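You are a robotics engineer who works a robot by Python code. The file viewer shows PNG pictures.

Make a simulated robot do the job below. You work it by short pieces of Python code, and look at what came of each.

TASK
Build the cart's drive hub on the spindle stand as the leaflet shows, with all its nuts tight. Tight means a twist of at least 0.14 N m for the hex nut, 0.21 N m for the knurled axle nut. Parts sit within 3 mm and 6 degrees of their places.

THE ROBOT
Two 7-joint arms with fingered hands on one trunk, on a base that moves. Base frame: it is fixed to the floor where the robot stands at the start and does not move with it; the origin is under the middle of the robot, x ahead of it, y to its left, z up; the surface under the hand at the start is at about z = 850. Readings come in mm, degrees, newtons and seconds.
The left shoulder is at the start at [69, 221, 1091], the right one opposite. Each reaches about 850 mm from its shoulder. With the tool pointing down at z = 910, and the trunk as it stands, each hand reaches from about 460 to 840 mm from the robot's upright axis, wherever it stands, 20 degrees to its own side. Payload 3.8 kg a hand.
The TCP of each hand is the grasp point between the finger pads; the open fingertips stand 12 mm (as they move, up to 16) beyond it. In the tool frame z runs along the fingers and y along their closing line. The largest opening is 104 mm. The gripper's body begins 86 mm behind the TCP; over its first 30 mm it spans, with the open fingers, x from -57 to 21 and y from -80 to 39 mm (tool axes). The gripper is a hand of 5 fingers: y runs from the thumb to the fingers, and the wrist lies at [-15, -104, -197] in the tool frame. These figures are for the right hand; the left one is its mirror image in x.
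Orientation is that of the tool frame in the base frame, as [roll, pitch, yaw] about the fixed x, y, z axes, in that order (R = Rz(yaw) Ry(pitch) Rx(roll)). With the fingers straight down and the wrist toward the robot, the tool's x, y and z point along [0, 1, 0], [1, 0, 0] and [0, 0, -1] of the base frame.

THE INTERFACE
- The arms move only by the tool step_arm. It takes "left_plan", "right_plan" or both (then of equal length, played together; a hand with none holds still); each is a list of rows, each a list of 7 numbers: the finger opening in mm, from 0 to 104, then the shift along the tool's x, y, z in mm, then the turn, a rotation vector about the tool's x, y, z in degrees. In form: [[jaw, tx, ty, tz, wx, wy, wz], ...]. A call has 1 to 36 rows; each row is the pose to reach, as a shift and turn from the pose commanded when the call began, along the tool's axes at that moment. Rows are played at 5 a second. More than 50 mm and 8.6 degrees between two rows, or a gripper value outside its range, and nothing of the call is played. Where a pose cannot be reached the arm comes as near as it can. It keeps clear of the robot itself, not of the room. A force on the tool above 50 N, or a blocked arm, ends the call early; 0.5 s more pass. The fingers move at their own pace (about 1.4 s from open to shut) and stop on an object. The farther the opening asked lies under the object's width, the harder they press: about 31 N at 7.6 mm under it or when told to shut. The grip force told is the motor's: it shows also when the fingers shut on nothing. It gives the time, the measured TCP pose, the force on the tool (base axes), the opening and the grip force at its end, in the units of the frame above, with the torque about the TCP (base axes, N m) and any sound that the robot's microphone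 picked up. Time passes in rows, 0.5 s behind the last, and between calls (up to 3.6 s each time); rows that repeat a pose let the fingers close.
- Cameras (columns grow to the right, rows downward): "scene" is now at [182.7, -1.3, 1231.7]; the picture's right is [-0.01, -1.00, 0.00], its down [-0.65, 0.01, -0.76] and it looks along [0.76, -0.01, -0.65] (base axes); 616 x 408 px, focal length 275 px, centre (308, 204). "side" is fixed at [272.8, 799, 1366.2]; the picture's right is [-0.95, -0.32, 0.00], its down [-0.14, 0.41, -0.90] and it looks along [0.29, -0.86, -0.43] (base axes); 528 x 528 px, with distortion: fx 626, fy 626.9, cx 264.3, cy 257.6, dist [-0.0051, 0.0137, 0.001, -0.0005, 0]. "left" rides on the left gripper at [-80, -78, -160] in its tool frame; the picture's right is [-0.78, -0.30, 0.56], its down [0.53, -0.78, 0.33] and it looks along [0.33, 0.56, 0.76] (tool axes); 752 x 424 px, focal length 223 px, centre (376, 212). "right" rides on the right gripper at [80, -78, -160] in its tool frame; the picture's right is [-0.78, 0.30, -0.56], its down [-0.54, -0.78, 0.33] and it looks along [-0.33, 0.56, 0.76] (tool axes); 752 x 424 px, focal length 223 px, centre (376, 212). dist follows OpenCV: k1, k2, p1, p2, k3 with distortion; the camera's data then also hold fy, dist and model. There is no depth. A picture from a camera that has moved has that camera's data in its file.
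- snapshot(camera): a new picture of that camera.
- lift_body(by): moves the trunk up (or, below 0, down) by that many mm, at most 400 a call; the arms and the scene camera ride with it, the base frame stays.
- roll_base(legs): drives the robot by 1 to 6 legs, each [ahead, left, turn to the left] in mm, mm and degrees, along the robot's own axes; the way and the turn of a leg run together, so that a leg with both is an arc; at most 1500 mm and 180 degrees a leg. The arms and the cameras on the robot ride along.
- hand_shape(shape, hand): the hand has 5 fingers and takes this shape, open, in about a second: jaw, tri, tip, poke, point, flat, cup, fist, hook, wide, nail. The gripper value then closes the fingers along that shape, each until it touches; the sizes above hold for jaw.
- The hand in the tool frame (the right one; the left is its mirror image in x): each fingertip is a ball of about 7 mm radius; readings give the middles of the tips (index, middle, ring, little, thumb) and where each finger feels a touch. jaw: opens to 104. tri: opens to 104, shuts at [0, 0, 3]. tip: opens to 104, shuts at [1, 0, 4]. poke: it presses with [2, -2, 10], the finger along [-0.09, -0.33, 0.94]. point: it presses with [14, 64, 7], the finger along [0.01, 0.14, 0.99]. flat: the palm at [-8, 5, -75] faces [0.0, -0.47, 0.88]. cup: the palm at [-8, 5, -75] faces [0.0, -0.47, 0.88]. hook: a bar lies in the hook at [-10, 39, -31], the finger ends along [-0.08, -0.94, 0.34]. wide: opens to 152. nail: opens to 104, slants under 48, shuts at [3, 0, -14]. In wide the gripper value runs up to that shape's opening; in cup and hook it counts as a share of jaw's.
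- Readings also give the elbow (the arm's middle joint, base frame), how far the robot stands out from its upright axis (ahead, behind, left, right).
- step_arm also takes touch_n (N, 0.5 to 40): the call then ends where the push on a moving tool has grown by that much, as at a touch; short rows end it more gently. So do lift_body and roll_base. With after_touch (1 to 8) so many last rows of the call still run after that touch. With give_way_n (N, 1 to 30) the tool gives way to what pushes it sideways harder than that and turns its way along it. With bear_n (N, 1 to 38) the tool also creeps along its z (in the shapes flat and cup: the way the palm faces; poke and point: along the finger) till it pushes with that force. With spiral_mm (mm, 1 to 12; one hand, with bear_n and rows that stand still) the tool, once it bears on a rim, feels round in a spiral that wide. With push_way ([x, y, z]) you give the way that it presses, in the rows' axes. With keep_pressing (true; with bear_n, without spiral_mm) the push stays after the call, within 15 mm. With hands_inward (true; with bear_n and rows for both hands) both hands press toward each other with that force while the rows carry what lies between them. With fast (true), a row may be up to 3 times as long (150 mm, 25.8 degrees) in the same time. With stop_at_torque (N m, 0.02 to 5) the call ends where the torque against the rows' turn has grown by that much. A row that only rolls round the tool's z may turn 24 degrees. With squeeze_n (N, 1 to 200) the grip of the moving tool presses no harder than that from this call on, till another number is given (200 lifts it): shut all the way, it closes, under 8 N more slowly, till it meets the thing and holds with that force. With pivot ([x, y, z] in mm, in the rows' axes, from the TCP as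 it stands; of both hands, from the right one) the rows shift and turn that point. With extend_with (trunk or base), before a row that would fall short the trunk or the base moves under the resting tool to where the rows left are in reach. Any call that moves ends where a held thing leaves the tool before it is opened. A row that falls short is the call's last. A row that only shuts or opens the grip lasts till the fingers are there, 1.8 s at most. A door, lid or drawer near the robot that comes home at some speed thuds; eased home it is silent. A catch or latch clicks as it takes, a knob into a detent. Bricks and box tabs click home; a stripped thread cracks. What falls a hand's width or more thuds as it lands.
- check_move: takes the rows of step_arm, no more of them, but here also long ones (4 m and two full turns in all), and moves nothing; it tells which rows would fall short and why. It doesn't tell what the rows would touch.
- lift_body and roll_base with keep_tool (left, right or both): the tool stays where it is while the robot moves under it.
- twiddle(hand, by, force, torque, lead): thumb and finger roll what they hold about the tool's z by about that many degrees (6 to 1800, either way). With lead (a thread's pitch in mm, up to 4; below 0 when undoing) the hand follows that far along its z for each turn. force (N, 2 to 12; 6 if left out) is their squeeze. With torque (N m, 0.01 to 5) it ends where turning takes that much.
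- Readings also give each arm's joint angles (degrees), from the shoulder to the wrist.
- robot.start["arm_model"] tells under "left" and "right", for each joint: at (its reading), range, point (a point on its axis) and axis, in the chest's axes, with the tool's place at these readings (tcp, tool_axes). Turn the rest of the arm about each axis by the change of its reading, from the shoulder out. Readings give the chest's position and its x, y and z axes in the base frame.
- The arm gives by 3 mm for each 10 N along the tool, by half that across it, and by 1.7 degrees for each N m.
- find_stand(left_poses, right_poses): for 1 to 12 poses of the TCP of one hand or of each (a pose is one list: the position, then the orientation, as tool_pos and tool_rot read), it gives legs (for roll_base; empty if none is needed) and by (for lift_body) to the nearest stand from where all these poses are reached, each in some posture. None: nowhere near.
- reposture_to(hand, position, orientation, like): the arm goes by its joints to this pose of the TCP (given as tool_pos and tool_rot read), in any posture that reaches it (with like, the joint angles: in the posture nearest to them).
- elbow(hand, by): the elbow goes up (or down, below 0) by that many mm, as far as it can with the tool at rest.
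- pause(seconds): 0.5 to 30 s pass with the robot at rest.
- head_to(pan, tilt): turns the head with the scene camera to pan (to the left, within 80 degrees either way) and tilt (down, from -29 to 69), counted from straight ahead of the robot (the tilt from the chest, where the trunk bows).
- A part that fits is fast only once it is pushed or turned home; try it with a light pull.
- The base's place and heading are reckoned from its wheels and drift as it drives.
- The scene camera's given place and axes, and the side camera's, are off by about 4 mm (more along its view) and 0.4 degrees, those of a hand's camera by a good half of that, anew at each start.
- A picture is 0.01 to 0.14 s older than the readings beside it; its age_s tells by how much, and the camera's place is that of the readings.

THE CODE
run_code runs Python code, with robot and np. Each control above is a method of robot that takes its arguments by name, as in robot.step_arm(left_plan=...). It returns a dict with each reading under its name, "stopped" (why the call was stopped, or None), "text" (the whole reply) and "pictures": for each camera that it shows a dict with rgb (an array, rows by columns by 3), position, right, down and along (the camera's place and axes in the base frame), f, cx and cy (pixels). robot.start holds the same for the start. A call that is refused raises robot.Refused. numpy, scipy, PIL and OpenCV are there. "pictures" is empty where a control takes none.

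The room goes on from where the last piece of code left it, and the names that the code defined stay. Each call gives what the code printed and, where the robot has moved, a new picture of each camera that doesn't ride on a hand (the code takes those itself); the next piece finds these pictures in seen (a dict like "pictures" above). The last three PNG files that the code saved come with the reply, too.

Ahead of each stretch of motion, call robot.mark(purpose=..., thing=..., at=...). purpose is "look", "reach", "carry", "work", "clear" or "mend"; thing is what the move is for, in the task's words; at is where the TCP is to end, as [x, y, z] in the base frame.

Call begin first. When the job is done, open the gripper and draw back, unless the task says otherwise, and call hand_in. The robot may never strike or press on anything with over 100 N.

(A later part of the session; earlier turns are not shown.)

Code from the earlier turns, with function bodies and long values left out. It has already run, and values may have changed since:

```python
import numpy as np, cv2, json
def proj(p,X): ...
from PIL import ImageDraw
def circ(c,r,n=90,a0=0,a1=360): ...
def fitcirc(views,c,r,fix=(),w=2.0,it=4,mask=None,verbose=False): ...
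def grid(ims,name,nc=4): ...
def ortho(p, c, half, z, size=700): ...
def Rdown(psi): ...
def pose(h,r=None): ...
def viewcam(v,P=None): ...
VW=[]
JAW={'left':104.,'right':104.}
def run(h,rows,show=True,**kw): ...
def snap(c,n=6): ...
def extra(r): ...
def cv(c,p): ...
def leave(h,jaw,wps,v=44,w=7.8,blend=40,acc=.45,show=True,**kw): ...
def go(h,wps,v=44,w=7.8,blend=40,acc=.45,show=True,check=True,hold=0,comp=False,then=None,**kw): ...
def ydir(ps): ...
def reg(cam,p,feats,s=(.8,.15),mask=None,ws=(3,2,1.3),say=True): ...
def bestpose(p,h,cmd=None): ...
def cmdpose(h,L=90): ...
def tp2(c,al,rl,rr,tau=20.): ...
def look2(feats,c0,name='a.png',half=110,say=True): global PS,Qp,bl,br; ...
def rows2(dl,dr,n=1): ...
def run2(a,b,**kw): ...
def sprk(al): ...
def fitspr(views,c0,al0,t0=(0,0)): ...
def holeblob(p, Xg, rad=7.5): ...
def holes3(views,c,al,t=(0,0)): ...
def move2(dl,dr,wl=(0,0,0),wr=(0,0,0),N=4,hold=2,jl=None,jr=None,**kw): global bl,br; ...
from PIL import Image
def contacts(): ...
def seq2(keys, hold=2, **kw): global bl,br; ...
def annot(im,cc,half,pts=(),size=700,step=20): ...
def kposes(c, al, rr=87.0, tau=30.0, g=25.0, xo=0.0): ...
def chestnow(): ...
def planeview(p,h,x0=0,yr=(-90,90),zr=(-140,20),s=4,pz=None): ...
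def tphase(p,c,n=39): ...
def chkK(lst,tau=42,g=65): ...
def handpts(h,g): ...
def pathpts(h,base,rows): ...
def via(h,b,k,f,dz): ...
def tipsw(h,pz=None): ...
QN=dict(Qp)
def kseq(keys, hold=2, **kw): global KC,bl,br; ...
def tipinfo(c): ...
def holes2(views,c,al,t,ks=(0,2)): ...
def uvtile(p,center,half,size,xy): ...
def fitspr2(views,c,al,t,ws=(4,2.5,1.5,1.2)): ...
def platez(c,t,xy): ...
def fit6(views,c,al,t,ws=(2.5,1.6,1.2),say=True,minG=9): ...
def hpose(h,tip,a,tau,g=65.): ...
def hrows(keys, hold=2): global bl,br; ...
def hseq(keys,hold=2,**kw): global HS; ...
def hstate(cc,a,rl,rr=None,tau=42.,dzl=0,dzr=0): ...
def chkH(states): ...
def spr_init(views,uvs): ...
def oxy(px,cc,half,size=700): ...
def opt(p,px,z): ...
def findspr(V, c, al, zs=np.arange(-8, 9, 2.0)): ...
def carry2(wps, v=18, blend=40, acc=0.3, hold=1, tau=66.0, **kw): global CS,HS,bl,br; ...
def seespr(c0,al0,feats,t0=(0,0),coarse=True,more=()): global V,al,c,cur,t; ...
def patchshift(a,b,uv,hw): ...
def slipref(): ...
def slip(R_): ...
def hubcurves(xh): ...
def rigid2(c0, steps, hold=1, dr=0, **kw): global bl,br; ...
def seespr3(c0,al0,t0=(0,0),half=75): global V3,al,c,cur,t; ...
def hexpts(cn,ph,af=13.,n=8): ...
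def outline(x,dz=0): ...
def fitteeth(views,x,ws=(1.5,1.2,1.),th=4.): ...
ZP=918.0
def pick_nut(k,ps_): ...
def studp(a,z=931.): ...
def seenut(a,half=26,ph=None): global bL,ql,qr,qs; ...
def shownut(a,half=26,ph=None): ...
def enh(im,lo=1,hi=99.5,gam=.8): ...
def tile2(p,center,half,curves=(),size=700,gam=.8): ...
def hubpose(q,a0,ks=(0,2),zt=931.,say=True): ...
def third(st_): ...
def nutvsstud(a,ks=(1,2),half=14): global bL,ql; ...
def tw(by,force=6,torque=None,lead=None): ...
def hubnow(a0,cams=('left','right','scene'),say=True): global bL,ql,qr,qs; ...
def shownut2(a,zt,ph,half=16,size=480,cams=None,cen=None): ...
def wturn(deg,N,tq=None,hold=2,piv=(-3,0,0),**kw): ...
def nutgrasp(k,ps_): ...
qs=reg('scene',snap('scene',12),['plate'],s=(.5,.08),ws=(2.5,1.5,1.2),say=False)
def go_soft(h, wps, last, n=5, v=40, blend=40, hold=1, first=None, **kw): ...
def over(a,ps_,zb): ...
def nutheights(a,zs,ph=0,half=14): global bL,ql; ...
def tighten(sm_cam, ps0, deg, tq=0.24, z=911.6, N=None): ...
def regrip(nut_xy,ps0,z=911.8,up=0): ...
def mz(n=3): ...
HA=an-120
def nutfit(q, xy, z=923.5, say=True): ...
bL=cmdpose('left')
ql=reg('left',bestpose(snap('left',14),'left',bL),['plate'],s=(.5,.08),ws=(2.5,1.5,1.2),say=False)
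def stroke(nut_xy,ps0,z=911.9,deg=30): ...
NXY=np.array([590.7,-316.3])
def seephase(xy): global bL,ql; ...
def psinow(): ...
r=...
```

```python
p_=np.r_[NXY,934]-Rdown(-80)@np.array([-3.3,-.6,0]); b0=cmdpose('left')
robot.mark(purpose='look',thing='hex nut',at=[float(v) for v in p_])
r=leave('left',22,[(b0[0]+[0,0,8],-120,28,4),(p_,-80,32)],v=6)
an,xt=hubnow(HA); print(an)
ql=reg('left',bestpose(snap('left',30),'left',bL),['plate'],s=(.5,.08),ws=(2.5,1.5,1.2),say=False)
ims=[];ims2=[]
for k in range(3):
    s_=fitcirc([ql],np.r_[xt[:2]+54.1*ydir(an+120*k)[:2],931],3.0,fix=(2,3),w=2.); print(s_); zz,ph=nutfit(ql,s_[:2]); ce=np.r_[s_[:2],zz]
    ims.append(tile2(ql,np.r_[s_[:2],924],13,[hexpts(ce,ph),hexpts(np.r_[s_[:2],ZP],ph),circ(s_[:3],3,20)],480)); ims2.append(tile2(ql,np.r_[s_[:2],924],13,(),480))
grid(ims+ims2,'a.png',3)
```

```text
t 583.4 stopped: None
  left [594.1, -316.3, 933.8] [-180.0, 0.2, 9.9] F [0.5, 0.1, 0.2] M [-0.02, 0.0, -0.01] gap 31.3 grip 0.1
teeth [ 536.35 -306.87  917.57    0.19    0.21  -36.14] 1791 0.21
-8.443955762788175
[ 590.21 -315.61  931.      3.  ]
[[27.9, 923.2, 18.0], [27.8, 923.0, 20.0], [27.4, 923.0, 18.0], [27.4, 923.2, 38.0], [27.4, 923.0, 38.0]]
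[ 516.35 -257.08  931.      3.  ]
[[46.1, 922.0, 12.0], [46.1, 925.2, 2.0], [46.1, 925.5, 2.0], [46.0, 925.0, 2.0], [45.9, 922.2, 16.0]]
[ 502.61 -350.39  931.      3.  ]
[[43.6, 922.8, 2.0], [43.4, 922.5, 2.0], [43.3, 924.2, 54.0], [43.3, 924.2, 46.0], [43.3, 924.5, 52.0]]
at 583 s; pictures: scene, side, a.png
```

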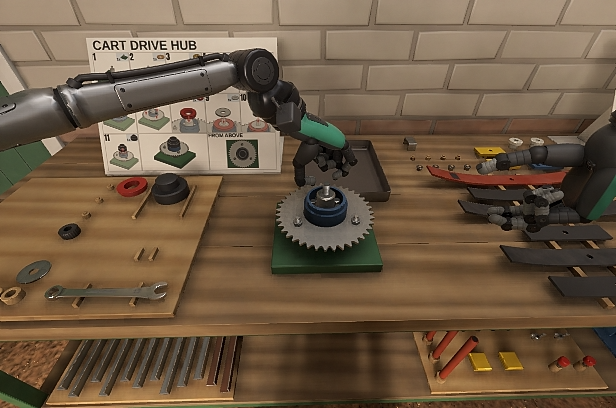

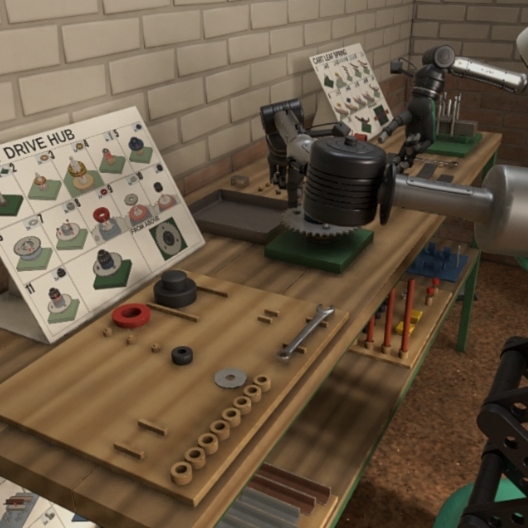

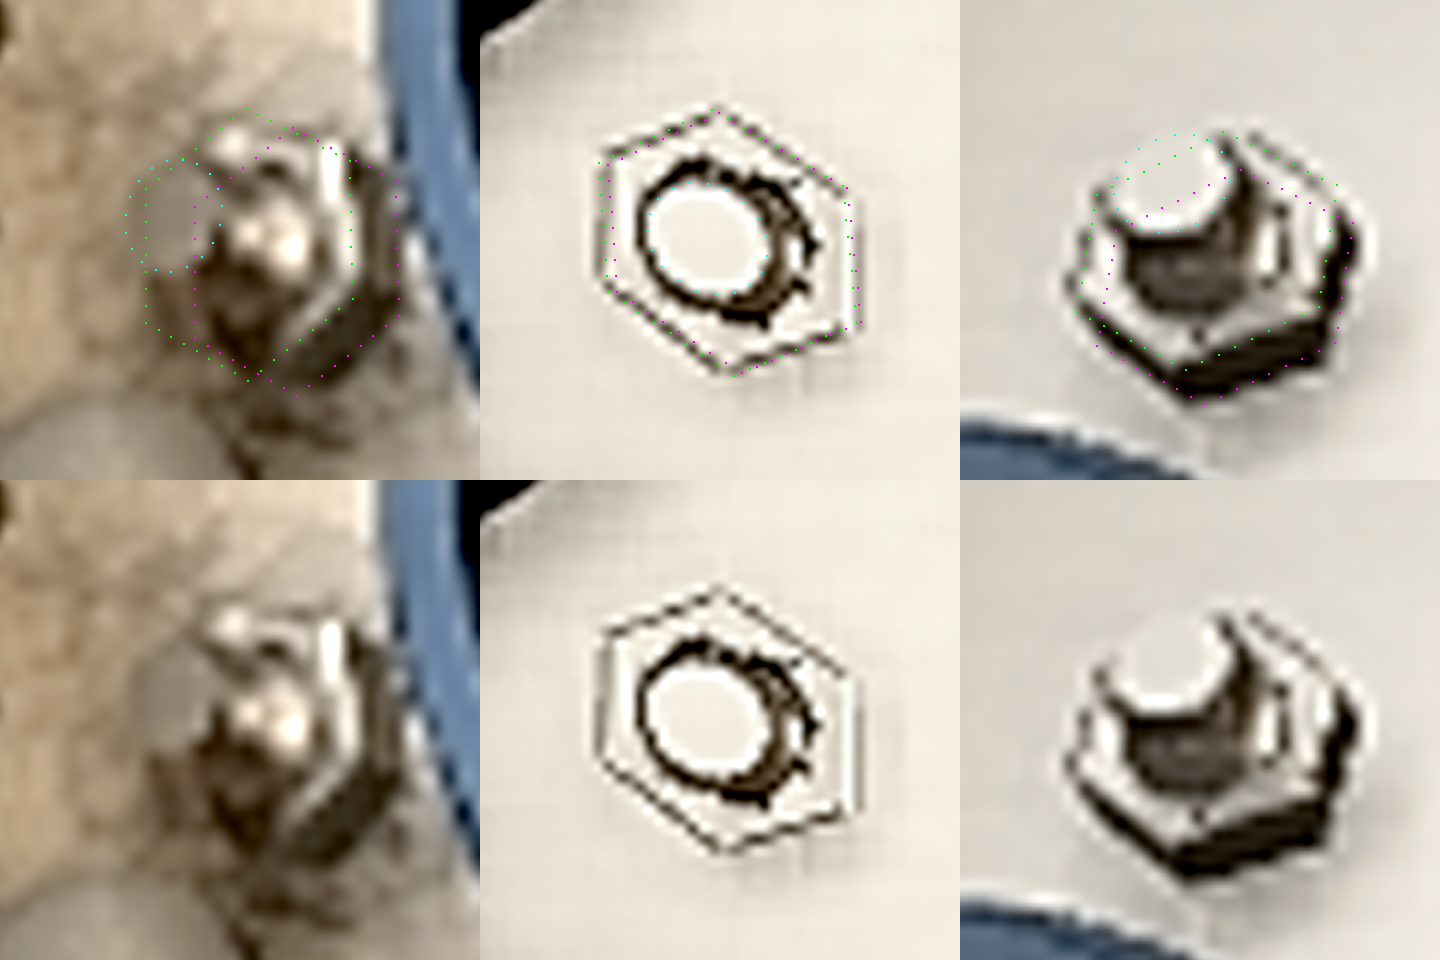

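```python
NXY=np.array([590.0,-315.5])
p_=np.r_[NXY,912.0]-Rdown(-70)@np.array([-3.5,-1.0,0])
robot.mark(purpose='work',thing='hex nut',at=[float(v) for v in p_])
r=go('left',[(p_+[0,0,8],-72,24),(p_,-70,22)],v=4,blend=3,hold=1,then=0,squeeze_n=30); print(r['left_touch'],r['left_fingertips'][0],r['left_fingertips'][4])
r=wturn(30,10,.19,piv=(-3.5,-1.0,0))
seephase(NXY)
```

```text
meas-cmd [-0.01 -0.07 -0.26]
t 587.0 stopped: None
  left [593.8, -316.0, 914.7] [180.0, 0.0, 19.9] F [0.4, 0.9, 3.5] M [0.03, 0.02, -0.01] gap 4.6 grip 30.3
[[-2.4, 3.7, -6.7], None, None, None, [-1.2, -8.9, -8.5]] [-2.9, 8.4, -12.5] [-2.2, -13.5, -13.6]
t 589.5 stopped: None
  left [593.2, -317.2, 914.4] [-179.8, -0.4, -9.7] F [0.2, -0.3, 3.7] M [0.01, -0.01, 0.03] gap 3.4 grip 30.1
   [[-2.3, 3.7, -7.2], None, None, None, [0.2, -9.5, -8.6]] [-2.9, 8.4, -12.5] [-3.1, -13.8, -13.4] [-0.57, 0.57, 3.87]
[ 589.63 -316.17  931.      3.  ] [ 593.26 -317.07  911.75] [ 593.3  -318.2   913.75]
[[21.2, 925.2, 58.0], [21.1, 925.0, 56.0], [21.0, 925.2, 56.0], [20.8, 924.8, 56.0], [20.7, 925.0, 58.0]]
at 590 s; pictures: scene, side, a.png
```

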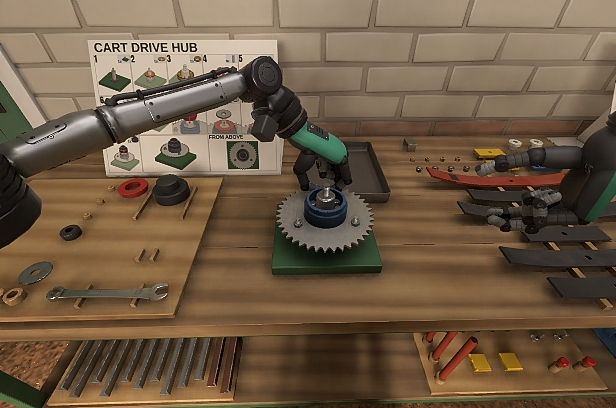

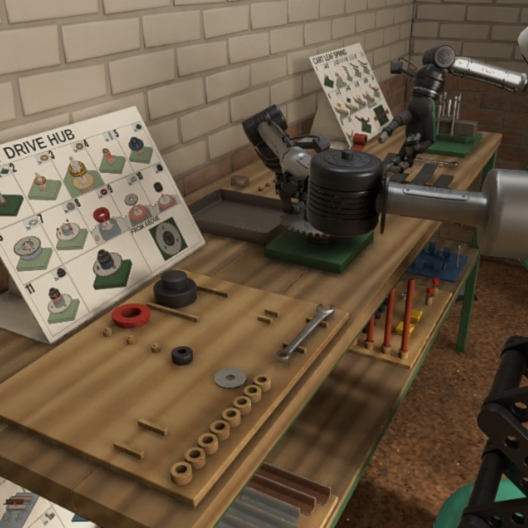

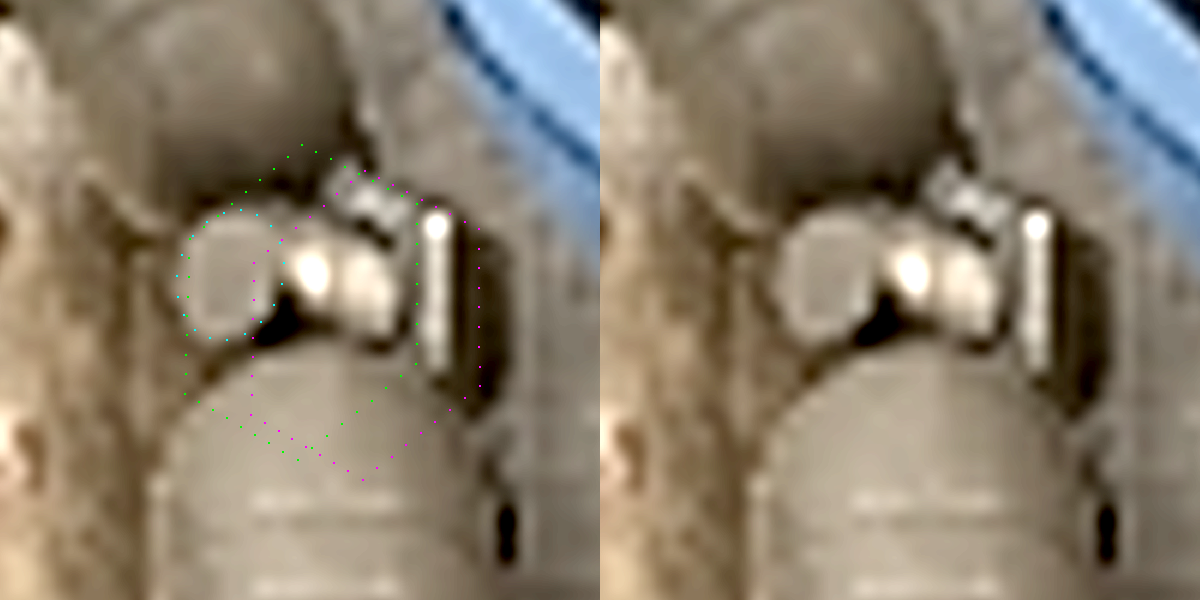

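```python
p_=np.r_[NXY,913.6]-Rdown(-96)@np.array([-3.3,-1.0,0])
robot.mark(purpose='work',thing='hex nut',at=[float(v) for v in p_])
r=leave('left',19,[(p_,-96,19)],v=2)
r=tw(240,6,0.22,0.3)
seephase(NXY)
```

```text
t 591.6 stopped: None
  left [593.9, -316.4, 914.0] [179.9, -0.1, -6.0] F [-0.4, -0.2, -0.7] M [0.01, -0.01, 0.01] gap 19.2 grip 0.0
t 612.7 stopped: None
  left [593.2, -317.2, 914.0] [179.9, -0.1, -6.0] F [-0.4, -0.8, -0.4] M [0.03, -0.03, 0.01] gap 14.8 grip 0.0
  >> fingers rolled: 238.0
  >> strokes: 9
[-3.1, 14.4, -12.5] [-2.9, -15.9, -14.3] None [103.5, 20.8, -89.1, 69.8, 114.7, -62.7, -42.3]
[ 589.48 -316.53  931.      3.  ] [ 593.24 -316.67  913.5 ] [ 592.99 -317.3   914.05]
[[24.1, 922.8, 30.0], [24.0, 922.8, 32.0], [23.8, 922.8, 28.0], [23.8, 922.5, 30.0], [23.8, 922.5, 32.0]]
at 613 s; pictures: scene, side, a.png
```

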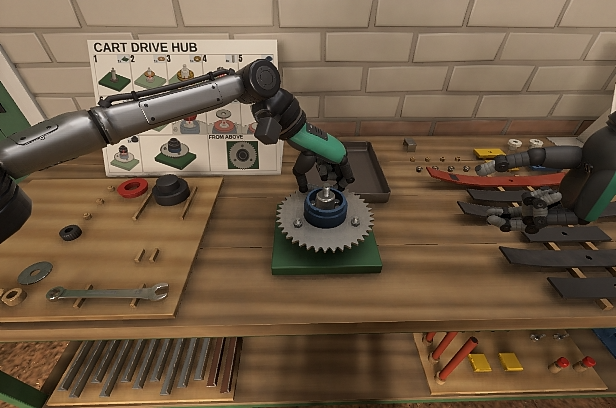

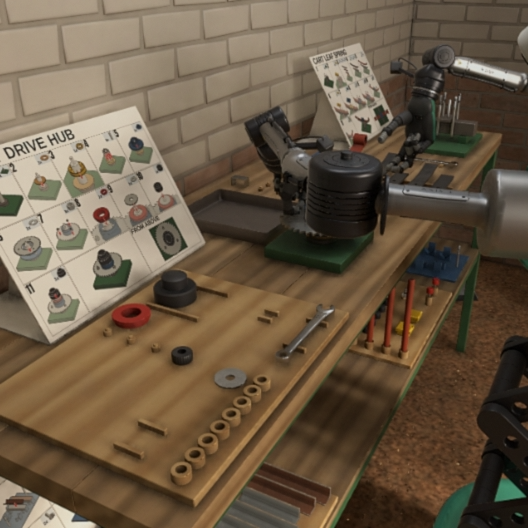

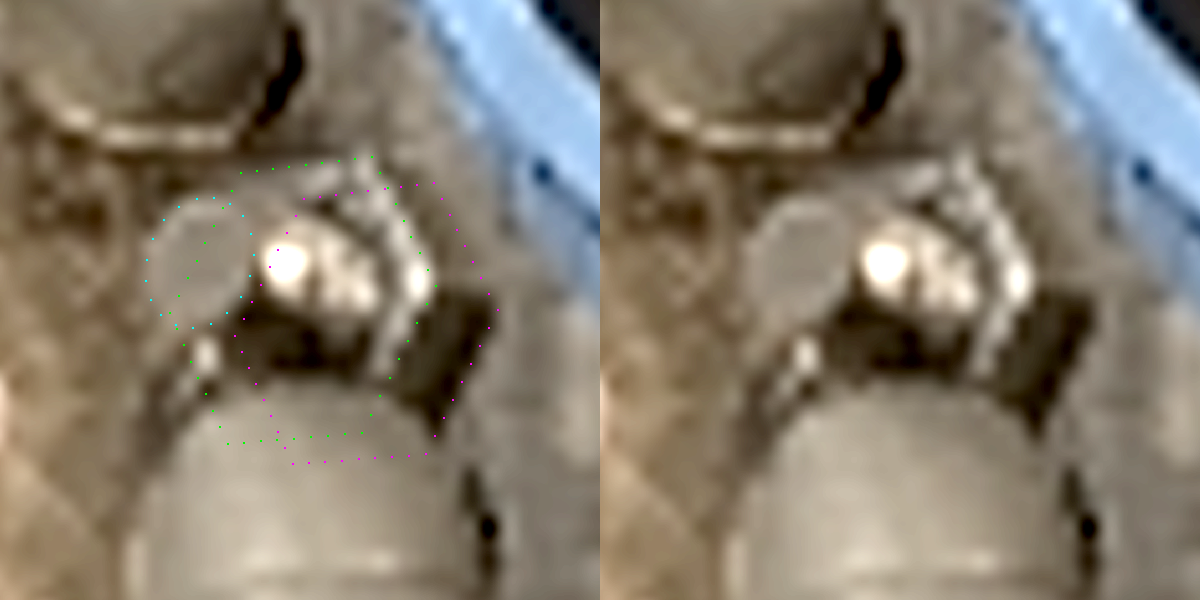

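```python
NXY=np.array([589.8,-316.0]); p_=np.r_[NXY,912.6]-Rdown(-68)@np.array([-3.3,-.8,0])
robot.mark(purpose='work',thing='hex nut',at=[float(v) for v in p_])
r=go('left',[(p_,-68,21)],v=2,hold=1,then=0,squeeze_n=30); print(r['left_touch'],r['left_fingertips'][0],r['left_fingertips'][4])
r=wturn(24,8,max(.08,.22-max(0,r['left_moment'][2])),piv=(-3.3,-.8,0))
m=mz(2); seephase(NXY)
```

```text
meas-cmd [-0.04 -0.53  0.5 ]
t 615.7 stopped: None
  left [593.3, -315.6, 913.1] [-179.9, 0.1, 22.0] F [-0.9, 0.1, 2.5] M [0.01, -0.01, 0.09] gap 6.4 grip 30.3
[[-3.5, 5.1, -7.3], None, None, None, [0.2, -9.2, -8.6]] [-3.2, 9.5, -13.3] [-1.8, -14.8, -15.0]
t 617.9 stopped: None
  left [593.6, -316.0, 915.0] [179.9, 0.0, -1.7] F [1.5, -1.3, 2.7] M [0.01, 0.02, 0.17] gap 4.6 grip 29.8
   [[-4.6, 5.9, -7.4], None, None, None, [-2.6, -9.3, -7.1]] [-3.4, 9.4, -12.0] [-5.0, -14.2, -13.5] [1.83, -0.88, 2.65]
M [0.   0.01 0.15] [0.13, 0.17] F [ 1.38 -1.13  2.96]
[ 589.91 -315.6   931.      3.  ] [ 593.19 -317.23  912.8 ] [ 593.83 -316.35  914.1 ]
[[16.9, 925.5, 12.0], [16.7, 925.8, 10.0], [16.6, 925.5, 10.0], [16.6, 925.8, 12.0], [16.5, 926.8, 32.0]]
at 619 s; pictures: scene, side, a.png
```

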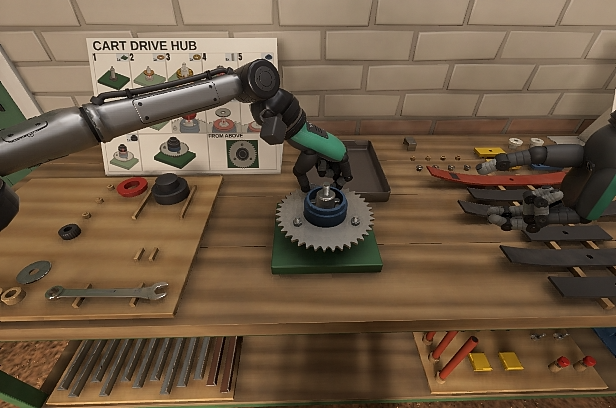

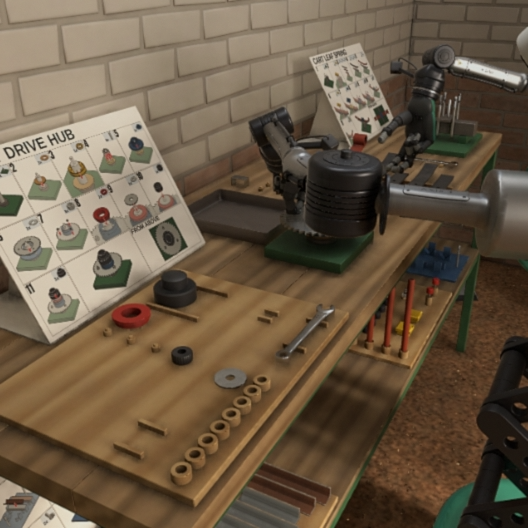

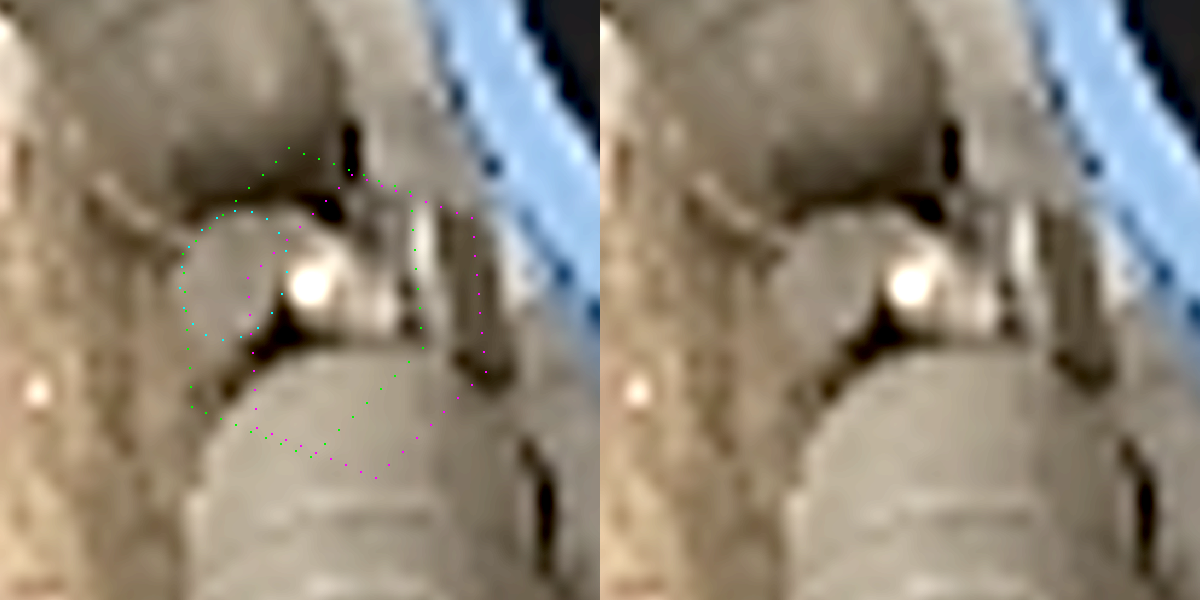

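```python
robot.mark(purpose='work',thing='hex nut',at=[float(v) for v in bL[0]])
r=wturn(8,5,.08,piv=(-3.6,-1.5,0))
m=mz(3); seephase(NXY)
```

```text
t 620.9 stopped: None
  left [594.1, -317.8, 914.0] [179.9, 0.0, -9.7] F [2.2, -1.7, 3.2] M [0.05, 0.02, 0.16] gap 4.8 grip 30.1
   [[-5.3, 6.1, -7.3], None, None, None, [-3.9, -8.7, -8.7]] [-3.4, 9.4, -12.0] [-5.0, -14.2, -13.5] [2.14, -0.84, 3.42]
M [0.04 0.02 0.15] [0.15, 0.15, 0.14] F [ 2.74 -0.91  3.61]
[ 588.47 -316.65  931.      3.  ] [ 592.73 -317.62  912.64] [ 592.84 -318.38  913.67]
[[22.6, 922.8, 20.0], [22.3, 923.0, 20.0], [22.0, 922.8, 22.0], [21.9, 922.5, 20.0], [21.8, 922.5, 22.0]]
at 622 s; pictures: scene, side, a.png
```

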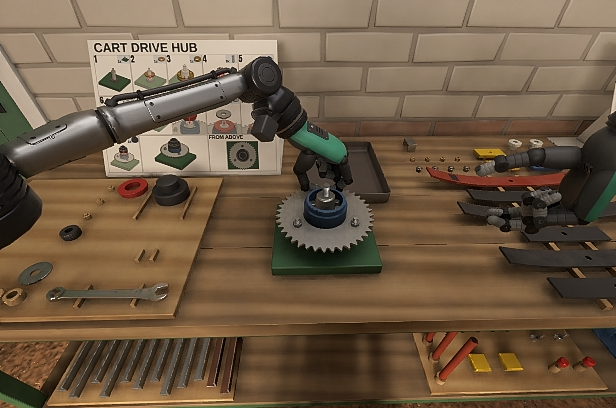

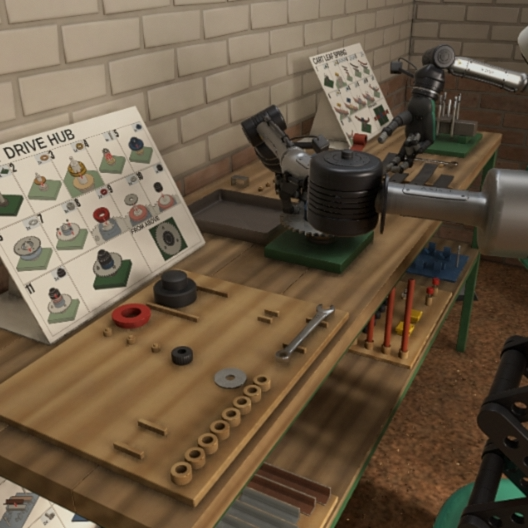

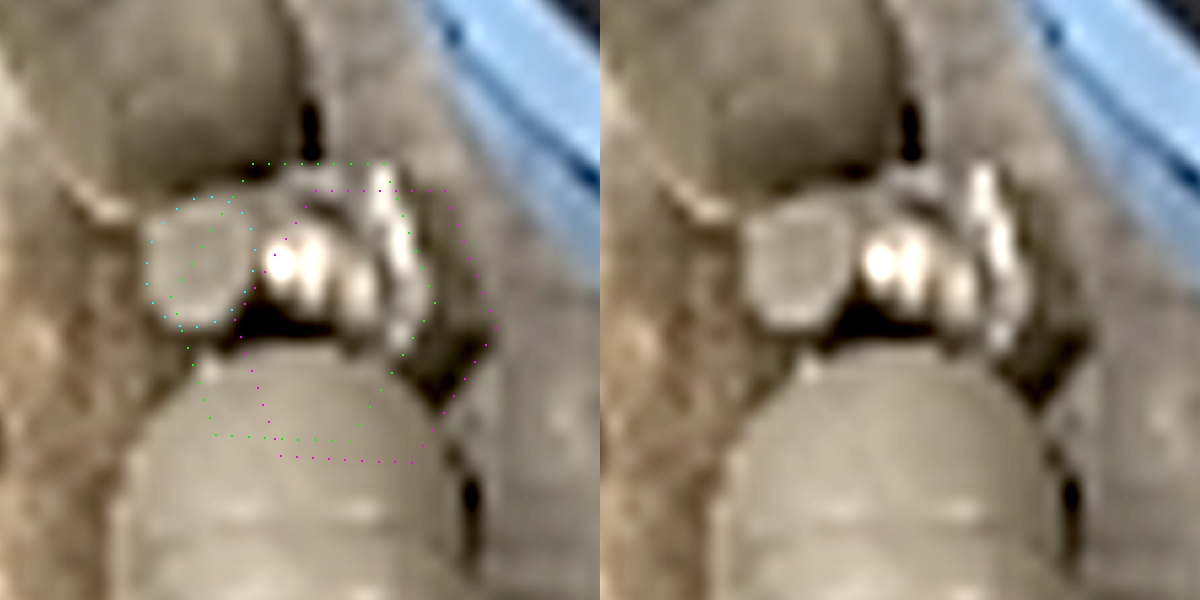

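```python
NXY=np.array([589.3,-316.2])
r=regrip(NXY,-72,z=910.7)
rows=[[0,0,0,min(1.3,.5*(i+1)),0,0,26*(i+1)/10] for i in range(10)]; rows+=[rows[-1]]*2
r=run('left',rows,pivot=[-3.3,-.8,0],stop_at_torque=max(.08,.235-max(0,r['left_moment'][2]))); extra(r); print(r['left_touch'],r['left_fingertips'][0],r['left_fingertips'][4])
m=mz(3); seephase(NXY)
```

```text
t 626.5 stopped: None
  left [592.3, -316.4, 911.5] [179.7, -0.1, 18.1] F [1.7, -0.9, 1.7] M [0.03, 0.05, -0.02] gap 8.3 grip 25.8
[[0.2, 6.1, -7.2], None, None, None, [-0.7, -7.0, -6.8]] [-2.8, 10.6, -13.3] [-2.3, -11.9, -14.3]
t 630.4 stopped: None
  left [595.9, -318.8, 916.2] [179.7, -0.4, -7.2] F [11.6, -4.0, 11.5] M [-0.01, 0.15, 0.16] gap 0.0 grip 30.1
[[-6.1, 2.9, -7.1], None, None, None, [-4.1, -5.1, -6.6]] [-3.7, 5.6, -12.9] [-3.5, -9.2, -14.5]
M [0.02 0.14 0.17] [0.17, 0.16, 0.17] F [10.73 -3.98 11.6 ]
[ 587.39 -316.54  931.      3.  ] [ 592.48 -317.42  909.75] [ 594.87 -319.22  914.67]
[[21.2, 923.8, 20.0], [21.2, 926.0, 14.0], [21.1, 926.0, 12.0], [21.1, 924.0, 20.0], [21.0, 923.8, 18.0]]
at 632 s; pictures: scene, side, a.png
```

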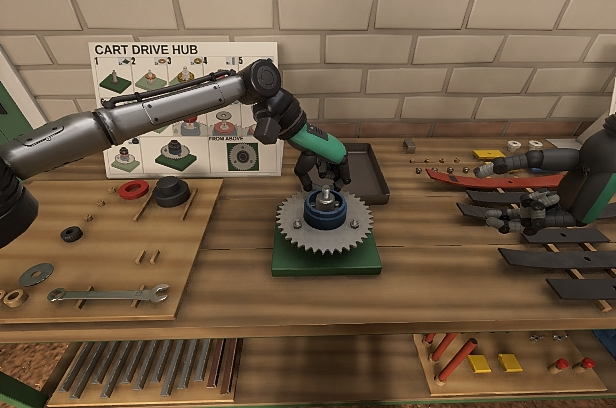

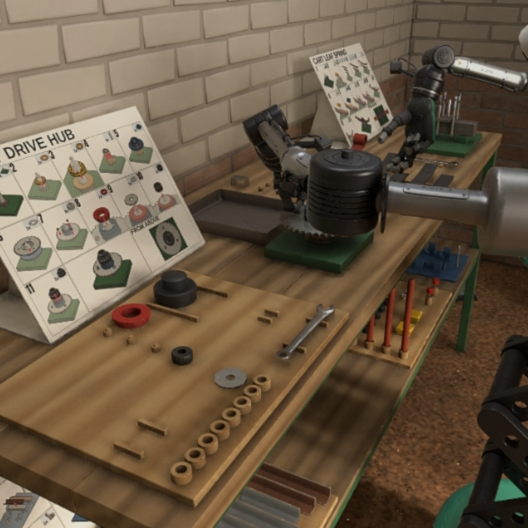

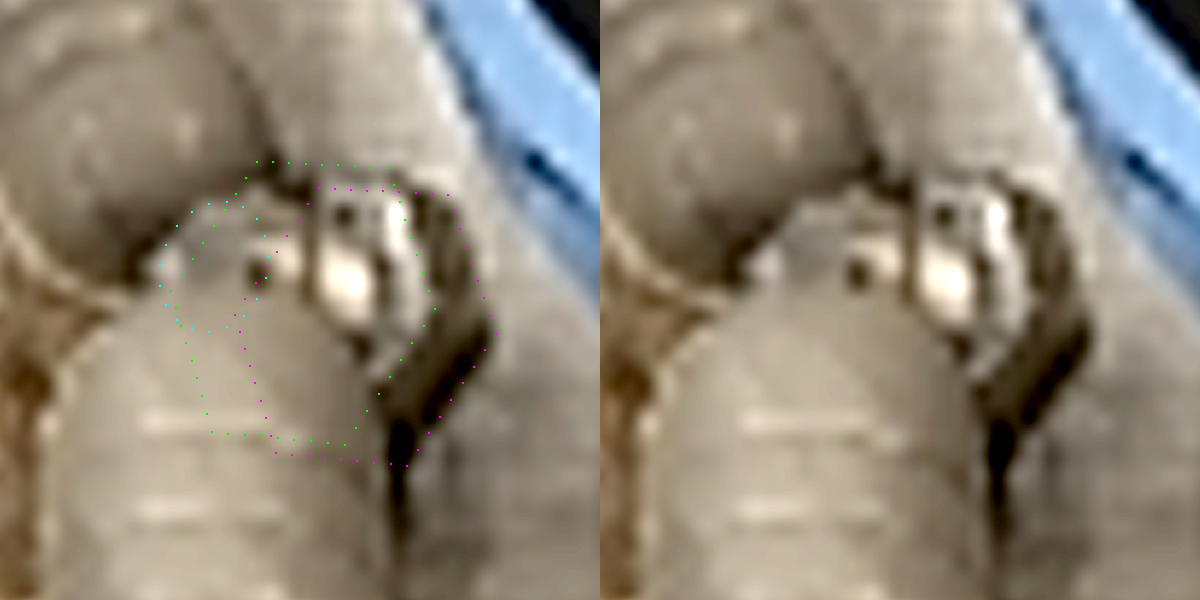

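```python
b0=cmdpose('left')
robot.mark(purpose='clear',thing='hex nut',at=[float(v) for v in b0[0]+[2,0,28]])
r=leave('left',24,[(b0[0]+[2,0,28],psinow()+6,30)],v=10)
an,xt=hubnow(HA); print(an)
ims=[]
for k in range(3):
    s_=fitcirc([ql],np.r_[xt[:2]+54.1*ydir(an+120*k)[:2],931],3.0,fix=(2,3),w=2.); print(s_); zz,ph=nutfit(ql,s_[:2]); ce=np.r_[s_[:2],zz]
    ims.append(tile2(ql,np.r_[s_[:2],924],13,[hexpts(ce,ph),hexpts(np.r_[s_[:2],ZP],ph),circ(s_[:3],3,20)],480))
grid(ims,'a.png',3)
cw=[474,30,0]
grid([annot(ortho(q,cw,100,872),cw,100) for q in (QN['left'],QN['right'],qs)],'b.png',2)
print([k for k in VW] if isinstance(VW,dict) else [v['name']+':'+v['cam'] for v in VW])
```

```text
t 635.8 stopped: None
  left [595.6, -318.5, 936.6] [179.9, 0.0, -1.5] F [0.2, -0.2, 0.5] M [0.03, -0.03, 0.0] gap 28.8 grip 0.0
teeth [ 536.38 -306.48  917.81    0.23    0.26  -38.31] 1565 0.24
-10.612462272781844
[ 589.62 -316.22  931.      3.  ]
[[23.5, 924.8, 26.0], [23.3, 924.8, 28.0], [22.8, 924.5, 42.0], [22.7, 924.5, 26.0], [22.6, 924.5, 28.0]]
[ 518.4  -254.51  931.      3.  ]
[[32.0, 926.0, 24.0], [31.9, 925.8, 24.0], [31.9, 926.2, 24.0], [31.8, 925.5, 24.0], [31.5, 926.5, 24.0]]
[ 501.18 -348.84  931.      3.  ]
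[[43.3, 923.0, 54.0], [43.1, 923.2, 52.0], [43.0, 923.2, 54.0], [42.9, 923.8, 46.0], [42.9, 923.0, 52.0]]
['sc0:scene', 'si0:side', 'l0:left', 'r0:right', 'sc1:scene', 'l1:left', 'r1:right', 'l2:left', 'r2:right', 'sc2:scene', 'l3:left', 'l4:left', 'r4:right', 'sc4:scene', 'l7:left', 'r7:right', 'sc7:scene', 'l8:left', 'l11:left', 'l10:left', 'l14:left']
at 636 s; pictures: scene, side, a.png, b.png
```

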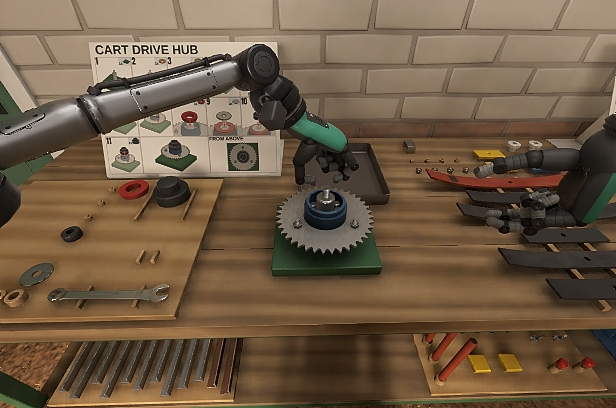

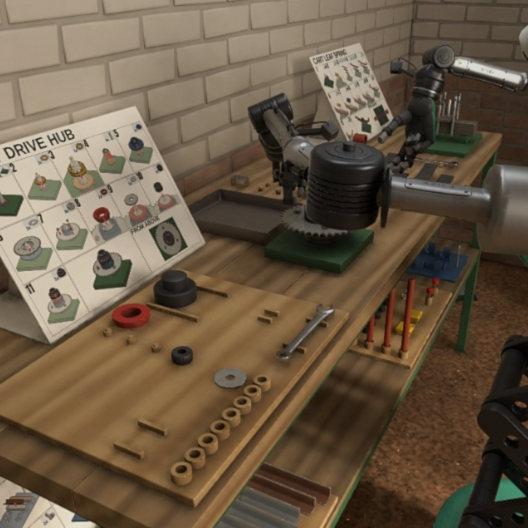

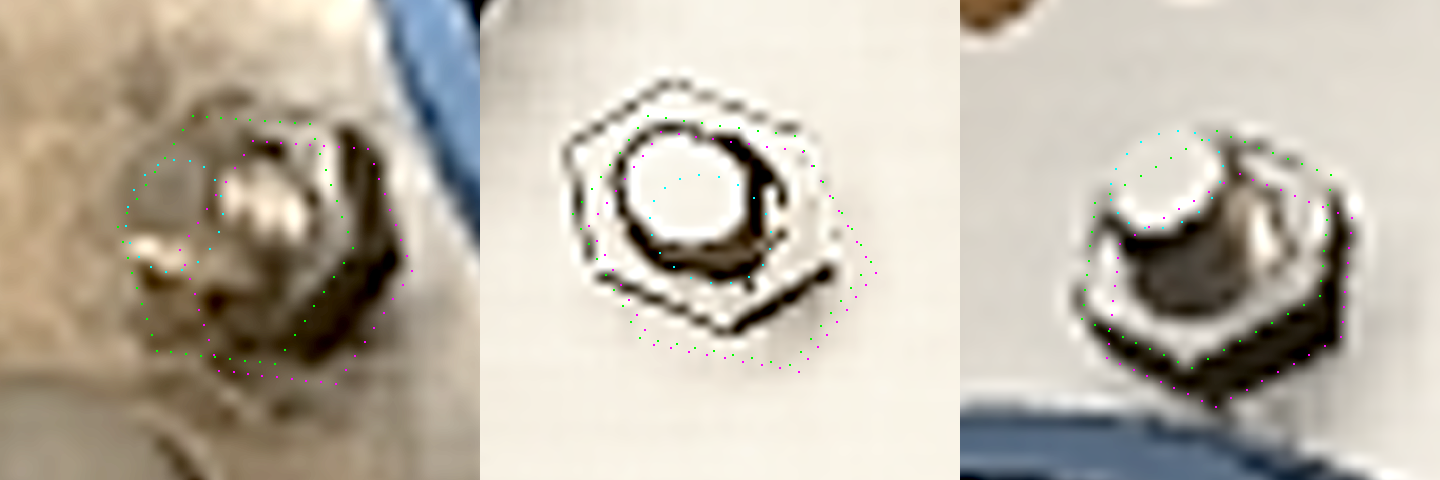

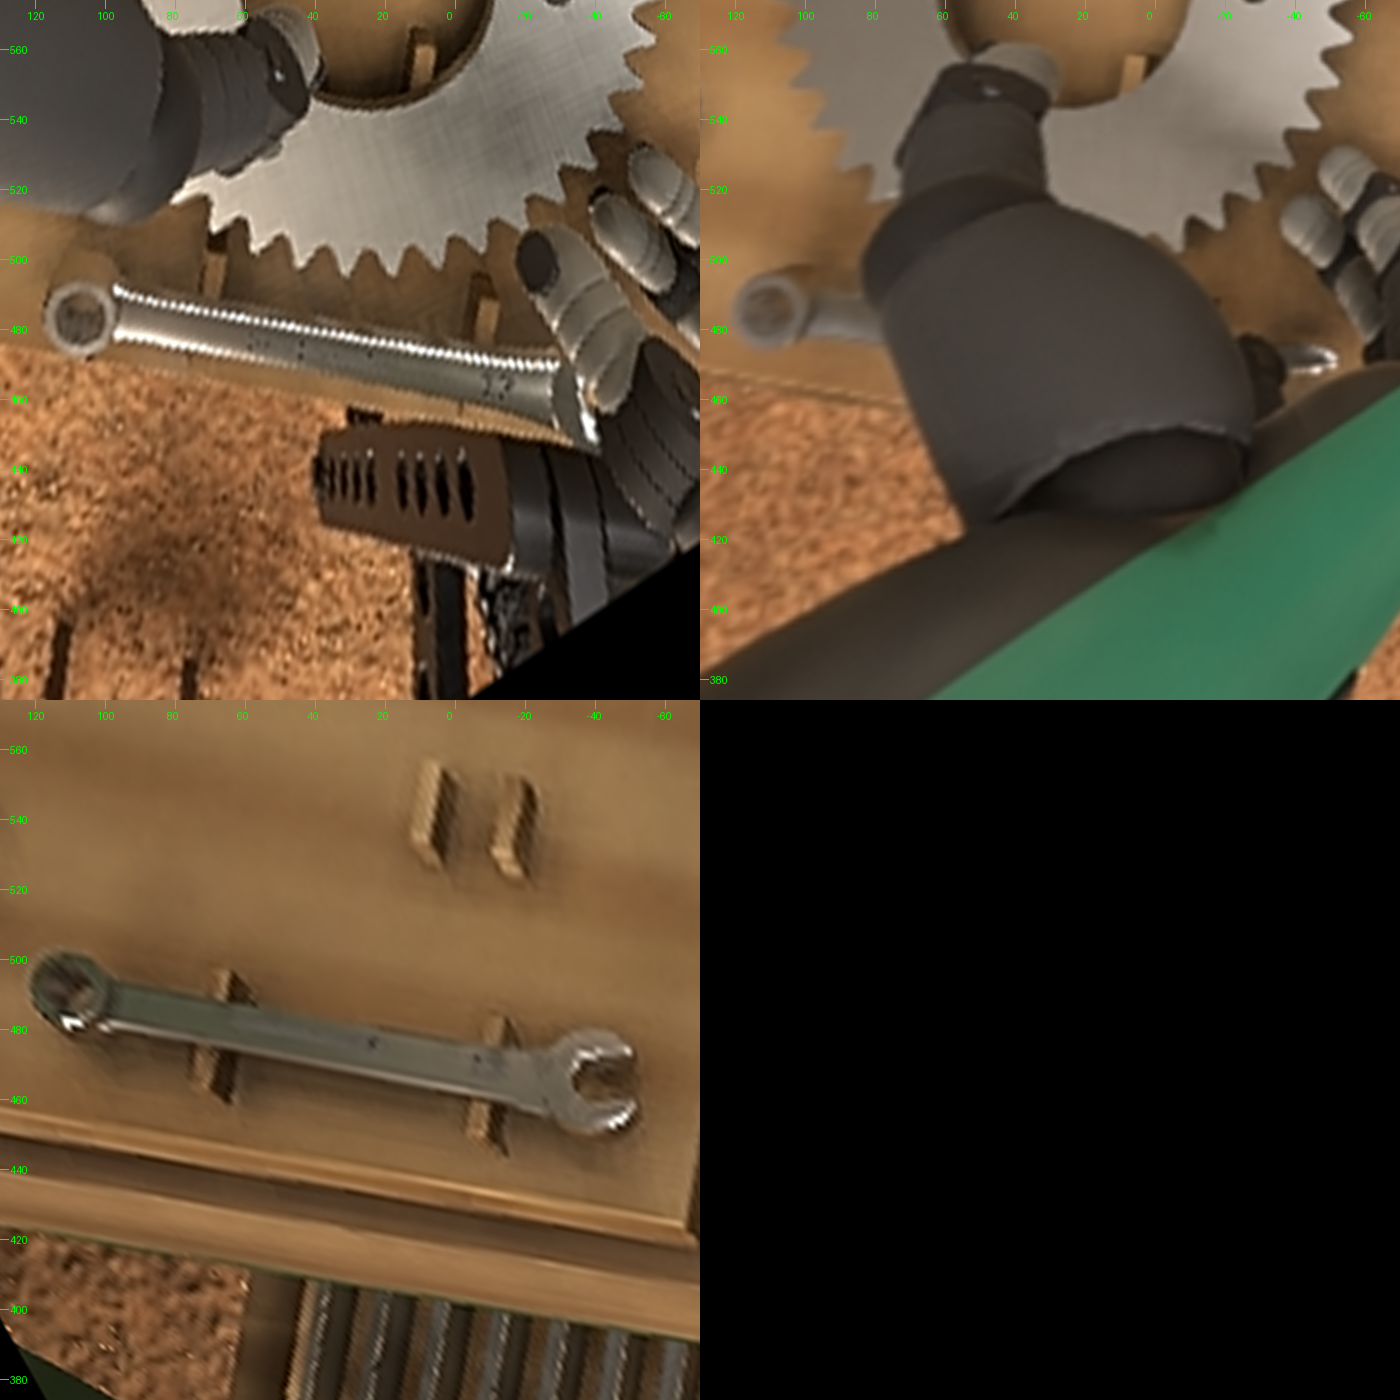

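```python
cw=np.array([475,30,873.]); cand=[]
allv=[(v['name'],viewcam(v)) for v in VW]+[('QNl',QN['left']),('QNr',QN['right'])]
for nm in list(globals()):
    o=globals()[nm]
    if isinstance(o,dict) and set(o)>= {'left','right'} and isinstance(o['left'],dict) and 'rgb' in o['left']:
        for k in('left','right'):
            if 'rgb' in o[k]: allv.append((nm+k[0],o[k] if 'tool' in o[k] else cv(k,o[k])))
for nm,q in allv:
    u_=proj(q,cw); d=(cw-q['position'])@q['along']; H_,W_=q['rgb'].shape[:2]
    if d>0 and 0<u_[0]<W_ and 0<u_[1]<H_: cand.append((np.linalg.norm(cw-q['position'])/q['f'],nm,q)); print(nm,np.round(q['position']),np.round(u_),round(cand[-1][0],2))
cand.sort(key=lambda x:x[0])
ims=[]
for s_,nm,q in cand[:8]:
    im=annot(ortho(q,cw,95,874,700),cw,95).crop((0,220,700,480)); ImageDraw.Draw(im).text((300,5),nm,fill='#ffff00'); ims.append(im)
im=Image.new('RGB',(1400,1040))
for i,a in enumerate(ims): im.paste(a,(700*(i%2),260*(i//2)))
im.save('a.png')
```

```text
sc0 [ 180.    1. 1236.] [287. 253.] 1.7
si0 [ 277.  804. 1368.] [306. 330.] 1.5
l0 [ 380.  302. 1350.] [685. 169.] 2.5
r0 [ 379.  -16. 1391.] [222. 249.] 2.37
sc1 [ 204. -214. 1235.] [109. 293.] 1.87
l1 [ 454.   48. 1351.] [538. 291.] 2.14
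sc2 [ 203. -211. 1237.] [111. 293.] 1.87
sc4 [ 203. -211. 1237.] [111. 293.] 1.87
sc7 [ 202. -211. 1239.] [112. 294.] 1.88
l11 [ 403.  100. 1093.] [541. 186.] 1.08
l14 [ 511. -404. 1098.] [256. 261.] 2.19
QNl [ 717.   66. 1077.] [395. 361.] 1.43
QNr [ 570. -116. 1073.] [424. 281.] 1.19
P0l [ 380.  299. 1351.] [682. 171.] 2.49
P0r [ 380.  -19. 1391.] [221. 249.] 2.37
C0l [ 378.  300. 1352.] [681. 170.] 2.5
C0r [ 382.  -20. 1389.] [219. 249.] 2.36
P1l [ 454.   48. 1351.] [539. 291.] 2.14
P11l [ 403.   99. 1094.] [539. 187.] 1.08
Qdl [ 500. -399. 1111.] [257. 282.] 2.2
PSl [ 691. -186. 1102.] [106. 236.] 1.71
PSr [ 489. -488. 1096.] [371. 379.] 2.53
Qpl [ 691. -185. 1102.] [106. 236.] 1.71
Qpr [ 489. -488. 1096.] [371. 378.] 2.53
QNl [ 717.   66. 1077.] [395. 361.] 1.43
QNr [ 570. -116. 1073.] [424. 281.] 1.19
at 636 s; pictures: a.png
```

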